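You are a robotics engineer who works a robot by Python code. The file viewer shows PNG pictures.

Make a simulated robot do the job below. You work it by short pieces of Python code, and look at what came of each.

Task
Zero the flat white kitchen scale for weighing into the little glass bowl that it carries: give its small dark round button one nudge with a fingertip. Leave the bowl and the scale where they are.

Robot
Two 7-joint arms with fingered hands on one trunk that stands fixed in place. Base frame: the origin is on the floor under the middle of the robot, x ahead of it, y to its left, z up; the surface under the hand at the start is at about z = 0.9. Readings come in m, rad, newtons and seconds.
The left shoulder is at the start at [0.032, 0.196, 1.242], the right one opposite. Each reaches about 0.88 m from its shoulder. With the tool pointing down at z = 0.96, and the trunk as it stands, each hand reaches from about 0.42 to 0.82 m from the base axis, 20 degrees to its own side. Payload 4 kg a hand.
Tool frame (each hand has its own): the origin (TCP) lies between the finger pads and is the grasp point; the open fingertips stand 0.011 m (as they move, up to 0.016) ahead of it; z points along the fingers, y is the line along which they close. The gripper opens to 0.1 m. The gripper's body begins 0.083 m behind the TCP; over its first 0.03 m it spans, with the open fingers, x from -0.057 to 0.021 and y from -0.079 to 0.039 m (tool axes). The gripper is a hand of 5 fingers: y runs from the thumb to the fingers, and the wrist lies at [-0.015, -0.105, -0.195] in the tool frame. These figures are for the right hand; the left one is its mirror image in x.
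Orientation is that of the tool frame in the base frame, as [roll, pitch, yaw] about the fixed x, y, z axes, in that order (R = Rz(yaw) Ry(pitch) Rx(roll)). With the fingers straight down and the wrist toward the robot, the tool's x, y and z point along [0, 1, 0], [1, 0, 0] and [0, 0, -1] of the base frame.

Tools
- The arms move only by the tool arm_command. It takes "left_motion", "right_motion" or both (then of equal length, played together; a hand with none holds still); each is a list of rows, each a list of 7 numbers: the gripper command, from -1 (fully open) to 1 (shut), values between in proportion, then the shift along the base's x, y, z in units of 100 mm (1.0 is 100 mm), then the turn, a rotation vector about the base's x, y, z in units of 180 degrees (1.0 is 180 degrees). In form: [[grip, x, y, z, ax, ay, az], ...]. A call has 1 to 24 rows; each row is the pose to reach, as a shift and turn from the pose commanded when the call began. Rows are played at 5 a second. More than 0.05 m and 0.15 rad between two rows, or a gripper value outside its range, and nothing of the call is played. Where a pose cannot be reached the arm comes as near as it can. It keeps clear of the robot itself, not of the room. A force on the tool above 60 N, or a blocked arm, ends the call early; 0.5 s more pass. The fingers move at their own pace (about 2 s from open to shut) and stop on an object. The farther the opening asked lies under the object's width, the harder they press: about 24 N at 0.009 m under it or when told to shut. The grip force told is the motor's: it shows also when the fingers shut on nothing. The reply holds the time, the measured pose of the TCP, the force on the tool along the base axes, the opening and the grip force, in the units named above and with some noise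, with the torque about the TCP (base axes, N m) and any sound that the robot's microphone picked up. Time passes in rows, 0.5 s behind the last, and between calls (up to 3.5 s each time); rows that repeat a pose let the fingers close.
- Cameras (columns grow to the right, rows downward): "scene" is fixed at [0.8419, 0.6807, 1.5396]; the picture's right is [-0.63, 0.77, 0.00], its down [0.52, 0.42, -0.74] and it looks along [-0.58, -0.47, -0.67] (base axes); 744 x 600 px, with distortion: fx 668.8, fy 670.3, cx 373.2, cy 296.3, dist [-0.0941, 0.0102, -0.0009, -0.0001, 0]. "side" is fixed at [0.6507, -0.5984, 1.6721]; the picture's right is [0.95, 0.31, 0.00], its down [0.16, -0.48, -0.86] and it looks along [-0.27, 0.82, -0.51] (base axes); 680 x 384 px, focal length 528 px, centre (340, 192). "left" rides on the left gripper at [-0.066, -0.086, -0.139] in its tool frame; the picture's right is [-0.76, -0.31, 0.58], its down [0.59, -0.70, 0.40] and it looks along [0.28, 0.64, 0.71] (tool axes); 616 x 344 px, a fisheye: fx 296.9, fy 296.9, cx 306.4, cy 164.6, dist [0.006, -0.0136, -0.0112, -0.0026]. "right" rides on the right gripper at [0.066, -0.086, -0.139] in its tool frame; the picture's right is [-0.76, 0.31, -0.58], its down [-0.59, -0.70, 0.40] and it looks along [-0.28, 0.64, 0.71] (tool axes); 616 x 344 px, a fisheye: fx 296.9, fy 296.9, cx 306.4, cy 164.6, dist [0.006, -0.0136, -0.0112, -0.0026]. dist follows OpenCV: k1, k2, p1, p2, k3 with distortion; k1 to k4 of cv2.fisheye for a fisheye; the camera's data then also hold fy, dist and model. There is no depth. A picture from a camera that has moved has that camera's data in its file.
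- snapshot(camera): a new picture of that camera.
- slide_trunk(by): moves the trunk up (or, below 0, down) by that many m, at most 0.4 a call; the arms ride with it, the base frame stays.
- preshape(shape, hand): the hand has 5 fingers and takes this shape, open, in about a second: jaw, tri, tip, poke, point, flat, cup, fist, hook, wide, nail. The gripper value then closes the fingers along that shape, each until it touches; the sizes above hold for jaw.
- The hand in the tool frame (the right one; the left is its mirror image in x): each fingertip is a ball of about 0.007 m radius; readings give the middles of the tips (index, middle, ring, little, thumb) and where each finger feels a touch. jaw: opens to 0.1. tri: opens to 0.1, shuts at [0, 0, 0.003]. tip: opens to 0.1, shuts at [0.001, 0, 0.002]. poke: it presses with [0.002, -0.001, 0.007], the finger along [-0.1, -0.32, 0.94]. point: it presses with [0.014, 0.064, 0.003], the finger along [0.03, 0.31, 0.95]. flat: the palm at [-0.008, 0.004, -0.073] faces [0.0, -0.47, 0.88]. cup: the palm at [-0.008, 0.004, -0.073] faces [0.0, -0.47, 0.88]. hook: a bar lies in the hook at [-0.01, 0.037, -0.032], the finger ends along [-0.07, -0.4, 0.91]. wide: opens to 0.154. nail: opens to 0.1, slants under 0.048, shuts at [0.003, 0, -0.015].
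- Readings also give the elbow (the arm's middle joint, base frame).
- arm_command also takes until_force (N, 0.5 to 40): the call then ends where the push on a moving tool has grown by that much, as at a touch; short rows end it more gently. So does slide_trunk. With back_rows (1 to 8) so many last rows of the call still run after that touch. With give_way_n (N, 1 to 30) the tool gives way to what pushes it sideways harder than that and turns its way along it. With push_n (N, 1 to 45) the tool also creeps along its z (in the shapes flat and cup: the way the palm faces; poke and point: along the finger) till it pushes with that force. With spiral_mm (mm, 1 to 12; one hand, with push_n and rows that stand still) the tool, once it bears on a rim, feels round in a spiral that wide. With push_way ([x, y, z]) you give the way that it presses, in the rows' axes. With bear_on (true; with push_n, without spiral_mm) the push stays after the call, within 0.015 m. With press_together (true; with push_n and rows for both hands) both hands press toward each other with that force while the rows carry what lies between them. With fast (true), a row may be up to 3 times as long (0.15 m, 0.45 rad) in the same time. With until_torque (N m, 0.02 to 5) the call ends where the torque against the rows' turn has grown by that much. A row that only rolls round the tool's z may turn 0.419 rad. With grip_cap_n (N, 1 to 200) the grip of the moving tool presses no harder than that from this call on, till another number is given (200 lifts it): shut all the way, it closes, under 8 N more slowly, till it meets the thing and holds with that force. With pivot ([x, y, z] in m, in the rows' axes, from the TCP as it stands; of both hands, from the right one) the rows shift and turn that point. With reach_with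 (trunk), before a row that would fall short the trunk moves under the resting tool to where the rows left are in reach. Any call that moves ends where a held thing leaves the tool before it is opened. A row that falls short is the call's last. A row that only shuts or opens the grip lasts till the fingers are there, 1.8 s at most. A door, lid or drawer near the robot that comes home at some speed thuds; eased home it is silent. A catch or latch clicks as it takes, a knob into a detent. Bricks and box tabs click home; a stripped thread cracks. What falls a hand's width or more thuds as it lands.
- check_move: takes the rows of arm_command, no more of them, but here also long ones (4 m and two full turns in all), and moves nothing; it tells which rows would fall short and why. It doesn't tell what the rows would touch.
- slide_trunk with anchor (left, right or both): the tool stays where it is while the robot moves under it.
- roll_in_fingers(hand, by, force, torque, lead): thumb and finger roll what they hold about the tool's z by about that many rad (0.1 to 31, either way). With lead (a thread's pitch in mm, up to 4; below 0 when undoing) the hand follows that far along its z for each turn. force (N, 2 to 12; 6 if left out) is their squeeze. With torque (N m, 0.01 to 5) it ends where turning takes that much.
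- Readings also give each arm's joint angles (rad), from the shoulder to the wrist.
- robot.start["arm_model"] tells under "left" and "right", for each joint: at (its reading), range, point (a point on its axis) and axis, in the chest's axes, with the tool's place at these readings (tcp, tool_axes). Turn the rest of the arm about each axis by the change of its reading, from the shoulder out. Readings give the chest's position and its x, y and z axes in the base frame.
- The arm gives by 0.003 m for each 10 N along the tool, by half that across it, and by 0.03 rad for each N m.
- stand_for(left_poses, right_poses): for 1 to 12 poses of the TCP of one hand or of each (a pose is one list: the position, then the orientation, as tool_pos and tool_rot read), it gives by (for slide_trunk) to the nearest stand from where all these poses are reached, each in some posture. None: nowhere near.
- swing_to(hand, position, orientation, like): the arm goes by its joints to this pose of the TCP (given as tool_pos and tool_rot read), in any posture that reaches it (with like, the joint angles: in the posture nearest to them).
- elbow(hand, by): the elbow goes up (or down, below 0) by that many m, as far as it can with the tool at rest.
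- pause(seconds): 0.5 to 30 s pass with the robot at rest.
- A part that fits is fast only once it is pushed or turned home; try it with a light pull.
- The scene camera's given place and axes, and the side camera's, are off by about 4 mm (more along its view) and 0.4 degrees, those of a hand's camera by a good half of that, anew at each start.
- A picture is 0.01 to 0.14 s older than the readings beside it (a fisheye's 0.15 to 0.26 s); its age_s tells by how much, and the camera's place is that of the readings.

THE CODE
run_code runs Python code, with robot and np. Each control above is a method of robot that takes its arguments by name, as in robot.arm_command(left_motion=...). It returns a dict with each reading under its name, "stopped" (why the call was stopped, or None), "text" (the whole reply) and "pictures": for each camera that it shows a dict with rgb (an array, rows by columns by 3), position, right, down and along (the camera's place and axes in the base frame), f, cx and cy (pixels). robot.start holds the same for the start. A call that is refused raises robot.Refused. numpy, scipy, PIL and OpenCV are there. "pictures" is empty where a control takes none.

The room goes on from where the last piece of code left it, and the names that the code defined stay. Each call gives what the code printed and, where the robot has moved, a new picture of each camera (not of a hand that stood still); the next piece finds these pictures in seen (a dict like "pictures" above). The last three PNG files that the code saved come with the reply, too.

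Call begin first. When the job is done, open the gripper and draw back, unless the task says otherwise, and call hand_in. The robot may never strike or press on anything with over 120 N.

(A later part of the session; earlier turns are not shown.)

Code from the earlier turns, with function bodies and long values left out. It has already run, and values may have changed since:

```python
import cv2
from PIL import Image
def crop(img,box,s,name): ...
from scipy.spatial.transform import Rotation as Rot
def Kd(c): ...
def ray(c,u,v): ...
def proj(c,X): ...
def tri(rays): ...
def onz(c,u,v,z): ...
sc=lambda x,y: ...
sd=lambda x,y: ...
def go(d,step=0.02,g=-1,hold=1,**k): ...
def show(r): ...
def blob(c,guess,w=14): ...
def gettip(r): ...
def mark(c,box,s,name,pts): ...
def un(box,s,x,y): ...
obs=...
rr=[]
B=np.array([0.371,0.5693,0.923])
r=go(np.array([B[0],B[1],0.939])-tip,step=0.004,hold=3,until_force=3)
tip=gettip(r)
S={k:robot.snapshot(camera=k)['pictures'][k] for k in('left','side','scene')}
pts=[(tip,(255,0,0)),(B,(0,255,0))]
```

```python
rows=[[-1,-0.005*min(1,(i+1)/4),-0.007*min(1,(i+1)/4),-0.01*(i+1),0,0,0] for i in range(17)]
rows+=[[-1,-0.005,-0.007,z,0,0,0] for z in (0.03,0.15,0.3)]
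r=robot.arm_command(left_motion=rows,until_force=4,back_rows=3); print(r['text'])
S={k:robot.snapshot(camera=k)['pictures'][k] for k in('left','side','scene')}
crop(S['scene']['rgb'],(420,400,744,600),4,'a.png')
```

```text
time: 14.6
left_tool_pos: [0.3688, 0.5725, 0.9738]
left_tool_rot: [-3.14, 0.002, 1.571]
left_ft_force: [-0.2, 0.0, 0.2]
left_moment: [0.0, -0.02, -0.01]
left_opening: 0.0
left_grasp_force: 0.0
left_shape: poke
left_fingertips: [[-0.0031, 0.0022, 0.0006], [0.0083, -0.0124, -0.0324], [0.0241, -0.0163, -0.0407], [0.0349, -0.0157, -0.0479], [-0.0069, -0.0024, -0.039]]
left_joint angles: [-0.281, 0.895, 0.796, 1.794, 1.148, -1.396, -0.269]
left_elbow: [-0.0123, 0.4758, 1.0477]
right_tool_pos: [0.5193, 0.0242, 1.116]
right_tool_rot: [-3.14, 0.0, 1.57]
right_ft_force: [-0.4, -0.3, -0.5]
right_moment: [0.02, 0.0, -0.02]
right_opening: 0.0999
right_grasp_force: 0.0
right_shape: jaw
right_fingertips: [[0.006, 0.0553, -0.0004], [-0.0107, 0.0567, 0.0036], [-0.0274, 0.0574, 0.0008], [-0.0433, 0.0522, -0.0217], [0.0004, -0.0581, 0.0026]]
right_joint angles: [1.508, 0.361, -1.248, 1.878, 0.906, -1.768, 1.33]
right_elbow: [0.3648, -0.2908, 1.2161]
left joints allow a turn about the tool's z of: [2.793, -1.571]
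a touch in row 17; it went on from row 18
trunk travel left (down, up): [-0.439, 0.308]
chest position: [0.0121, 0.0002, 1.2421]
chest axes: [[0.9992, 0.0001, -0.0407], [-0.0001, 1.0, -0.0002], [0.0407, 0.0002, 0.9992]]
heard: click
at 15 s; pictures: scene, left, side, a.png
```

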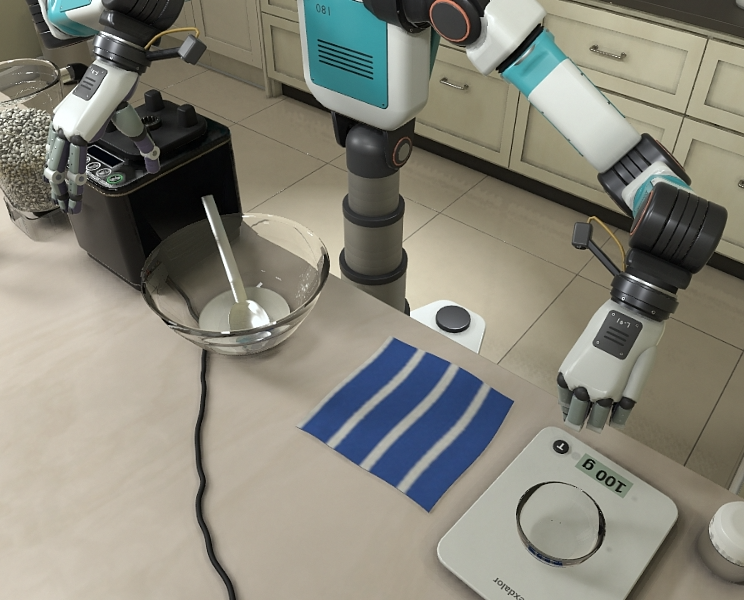

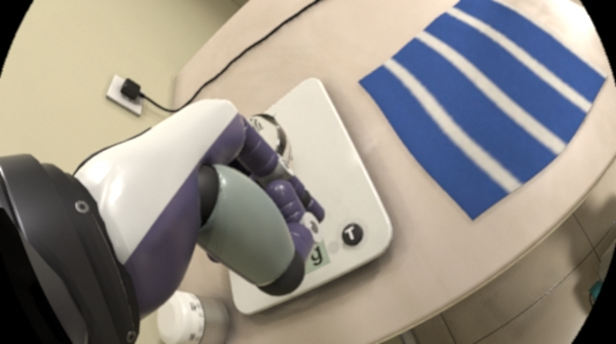

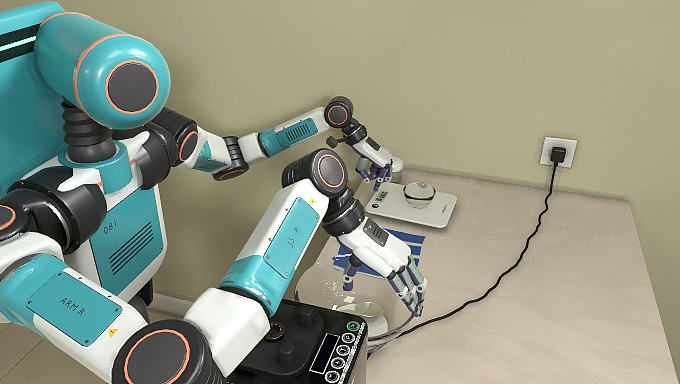

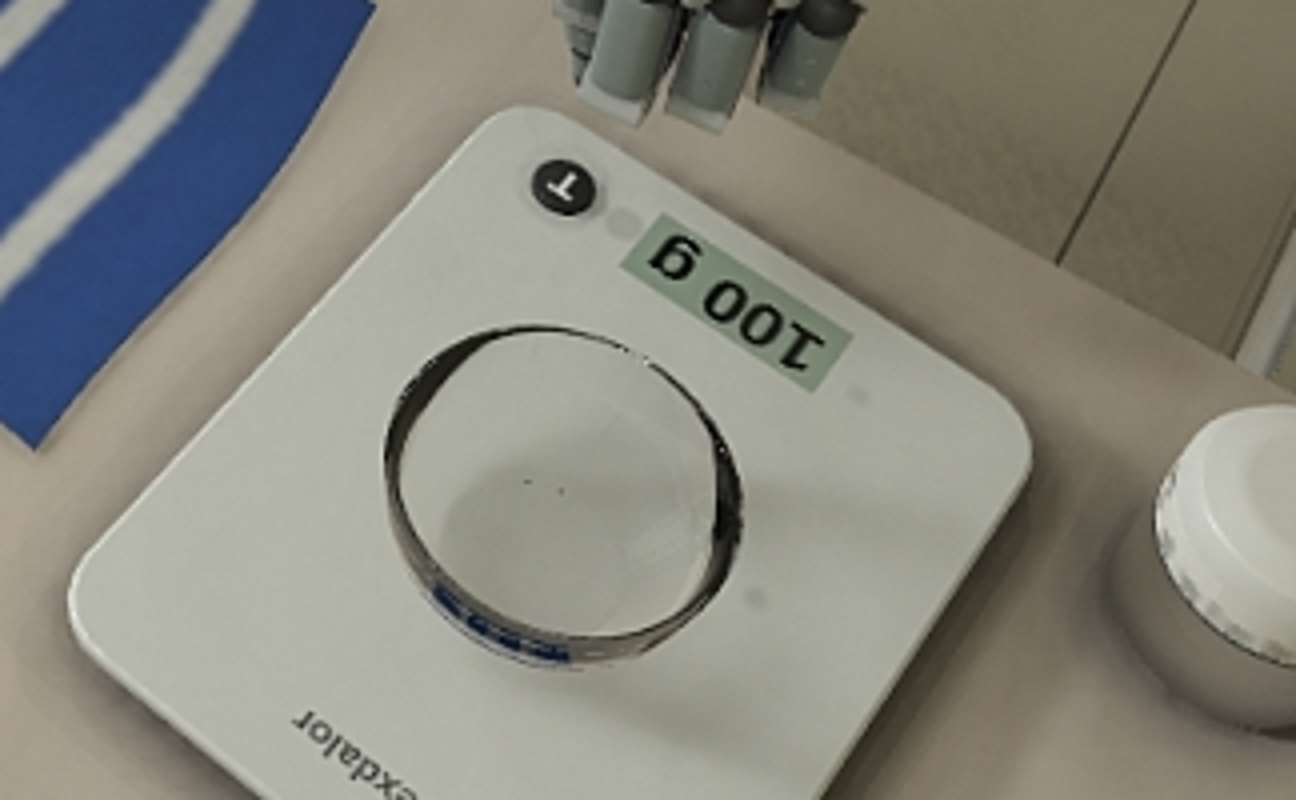

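```python
r=robot.pause(seconds=3); print(r['time'],[l for l in r['text'].splitlines() if 'heard' in l])
c=robot.snapshot(camera='scene')['pictures']['scene']
crop(c['rgb'],(420,400,744,600),4,'a.png')
```

```text
17.6 []
at 18 s; pictures: scene, side, a.png
```

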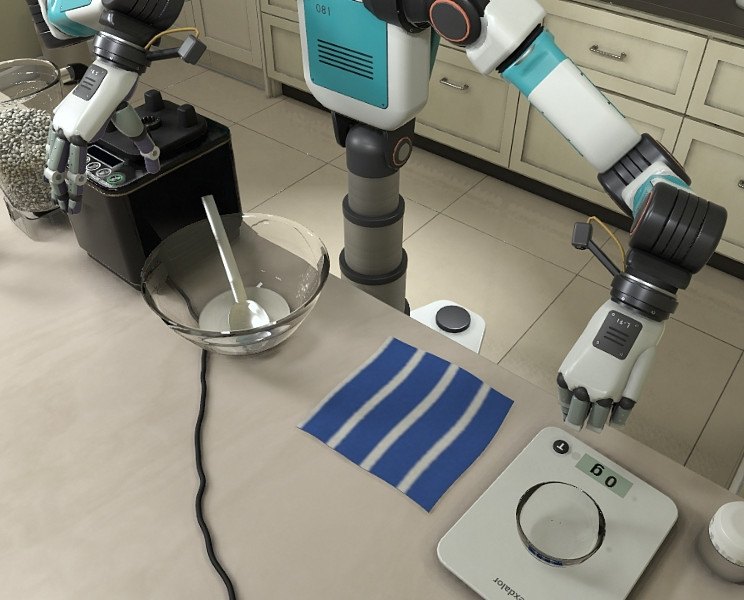

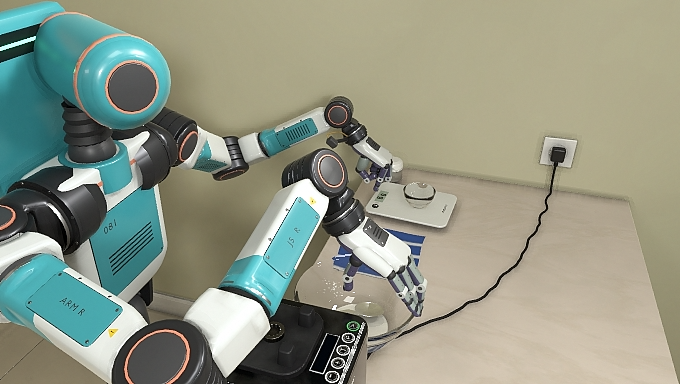

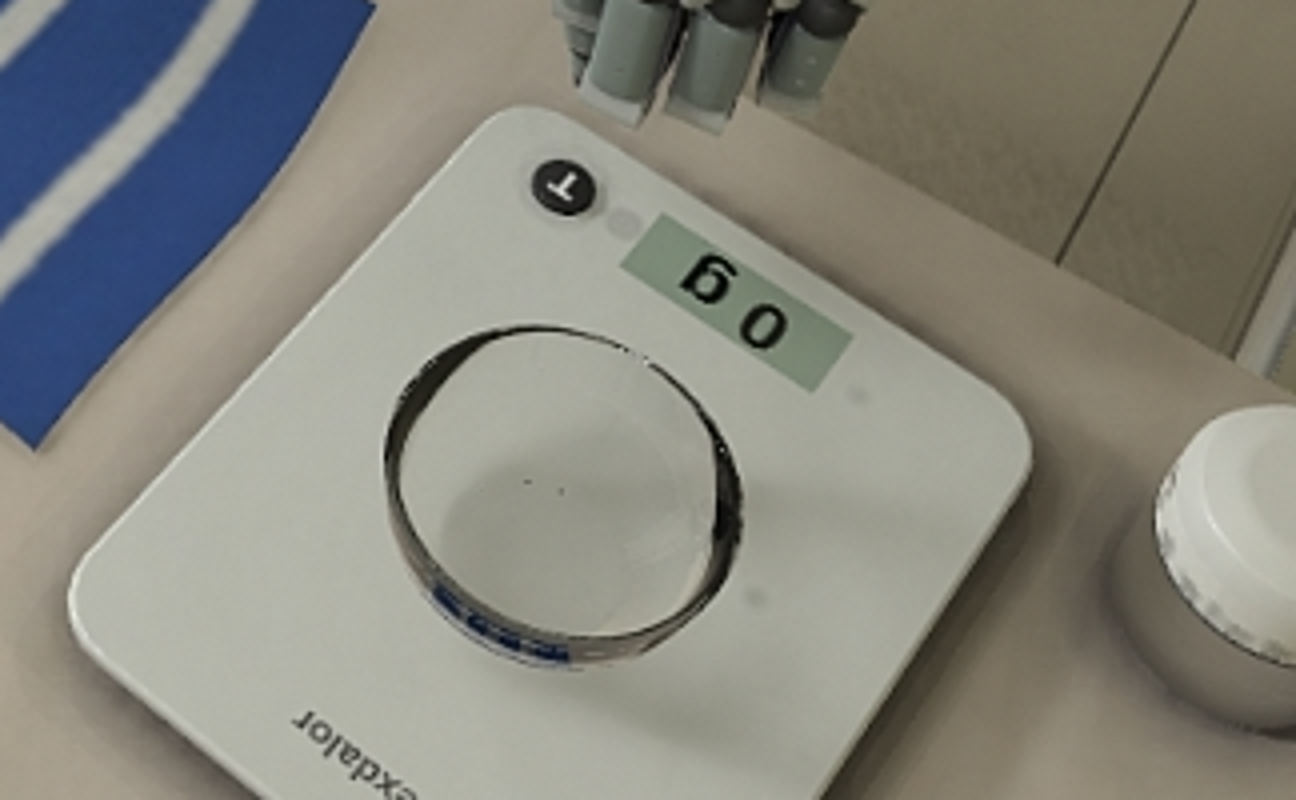

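```python
r=go([0,0,0.07]); 
r=go(np.array(robot.start['left_tool_pos'])-np.array(r['left_tool_pos']))
r=robot.preshape(shape='jaw',hand='left')
r=robot.pause(seconds=3); show(r); print([l for l in r['text'].splitlines() if 'heard' in l])
c=robot.snapshot(camera='scene')['pictures']['scene']
crop(c['rgb'],(420,400,744,600),4,'a.png')
```

```text
{'stopped': None, 'time': 24.8, 'left_tool_pos': [0.327, 0.4475, 1.1453], 'left_tool_rot': [-3.14, 0.0, 1.571], 'left_ft_force': [0.5, -0.5, -1.0], 'left_mean force': [-0.13, -0.15, -0.09], 'left_moment': [-0.01, 0.07, 0.03], 'left_opening': 0.0993, 'left_grasp_force': 0.0, 'left_shape': 'jaw', 'left_fingertips': [[-0.007, 0.056, 0.0003], [0.0113, 0.0563, 0.0047], [0.027, 0.0566, 0.0016], [0.0437, 0.0534, -0.0205], [0.0004, -0.0578, 0.0026]], 'left_joint angles': [-0.192, 1.08, 0.997, 2.246, 1.363, -1.805, 0.251], 'left_elbow': [0.0168, 0.5121, 1.1011]}
[]
at 25 s; pictures: scene, left, side, a.png
```

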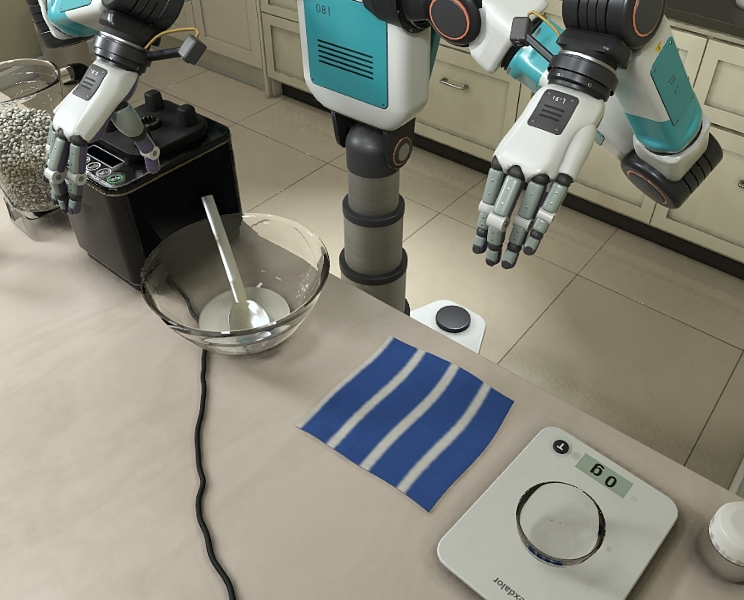

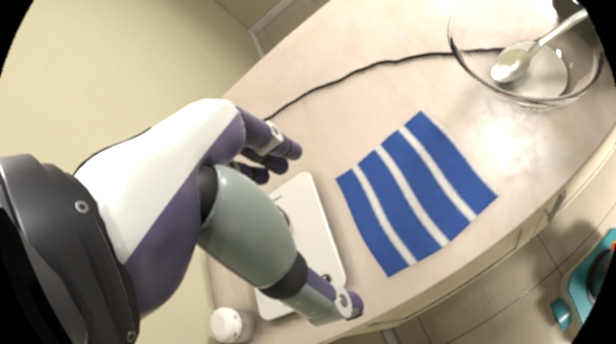

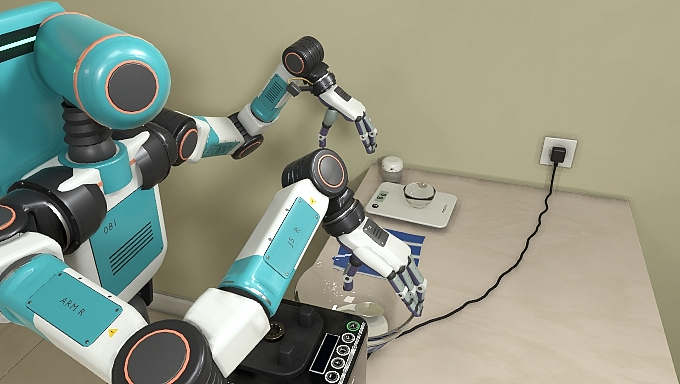

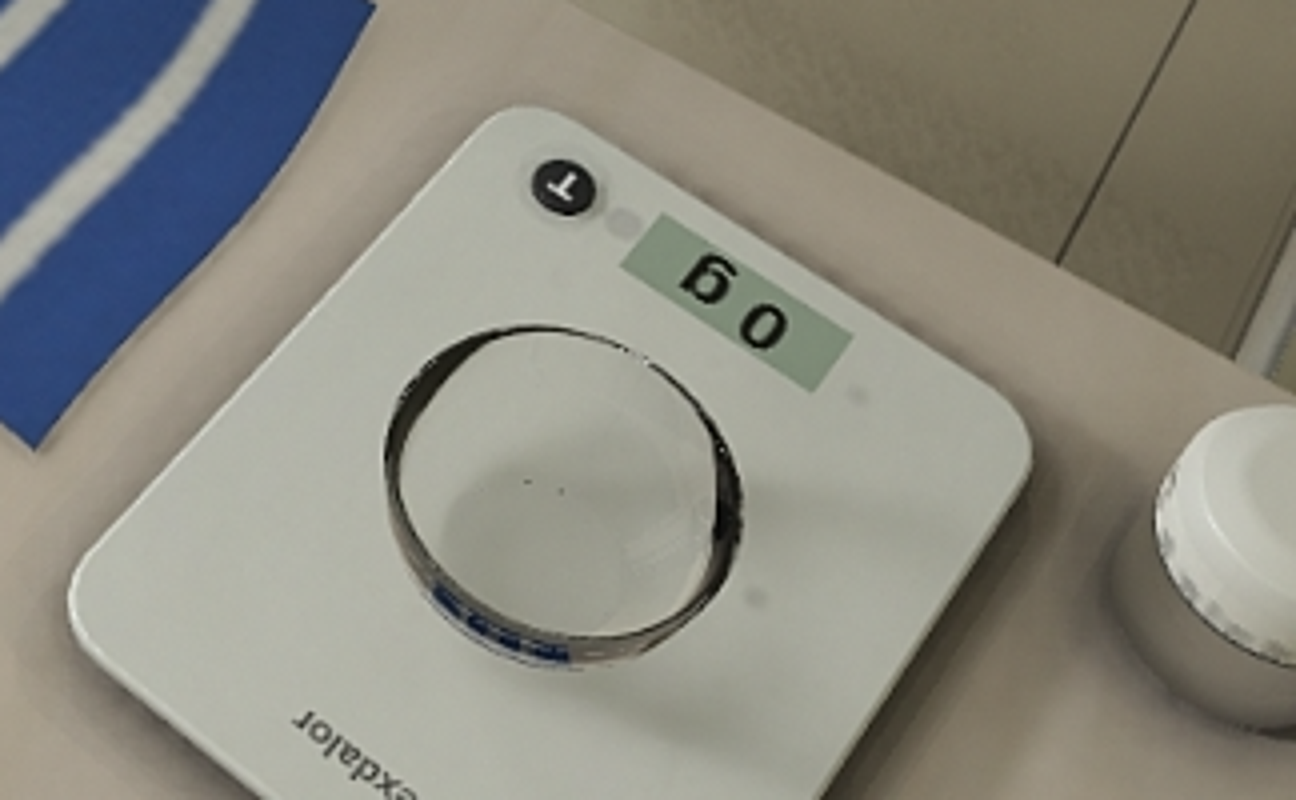

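Request:
hand_in()

```text
Handed in.
```

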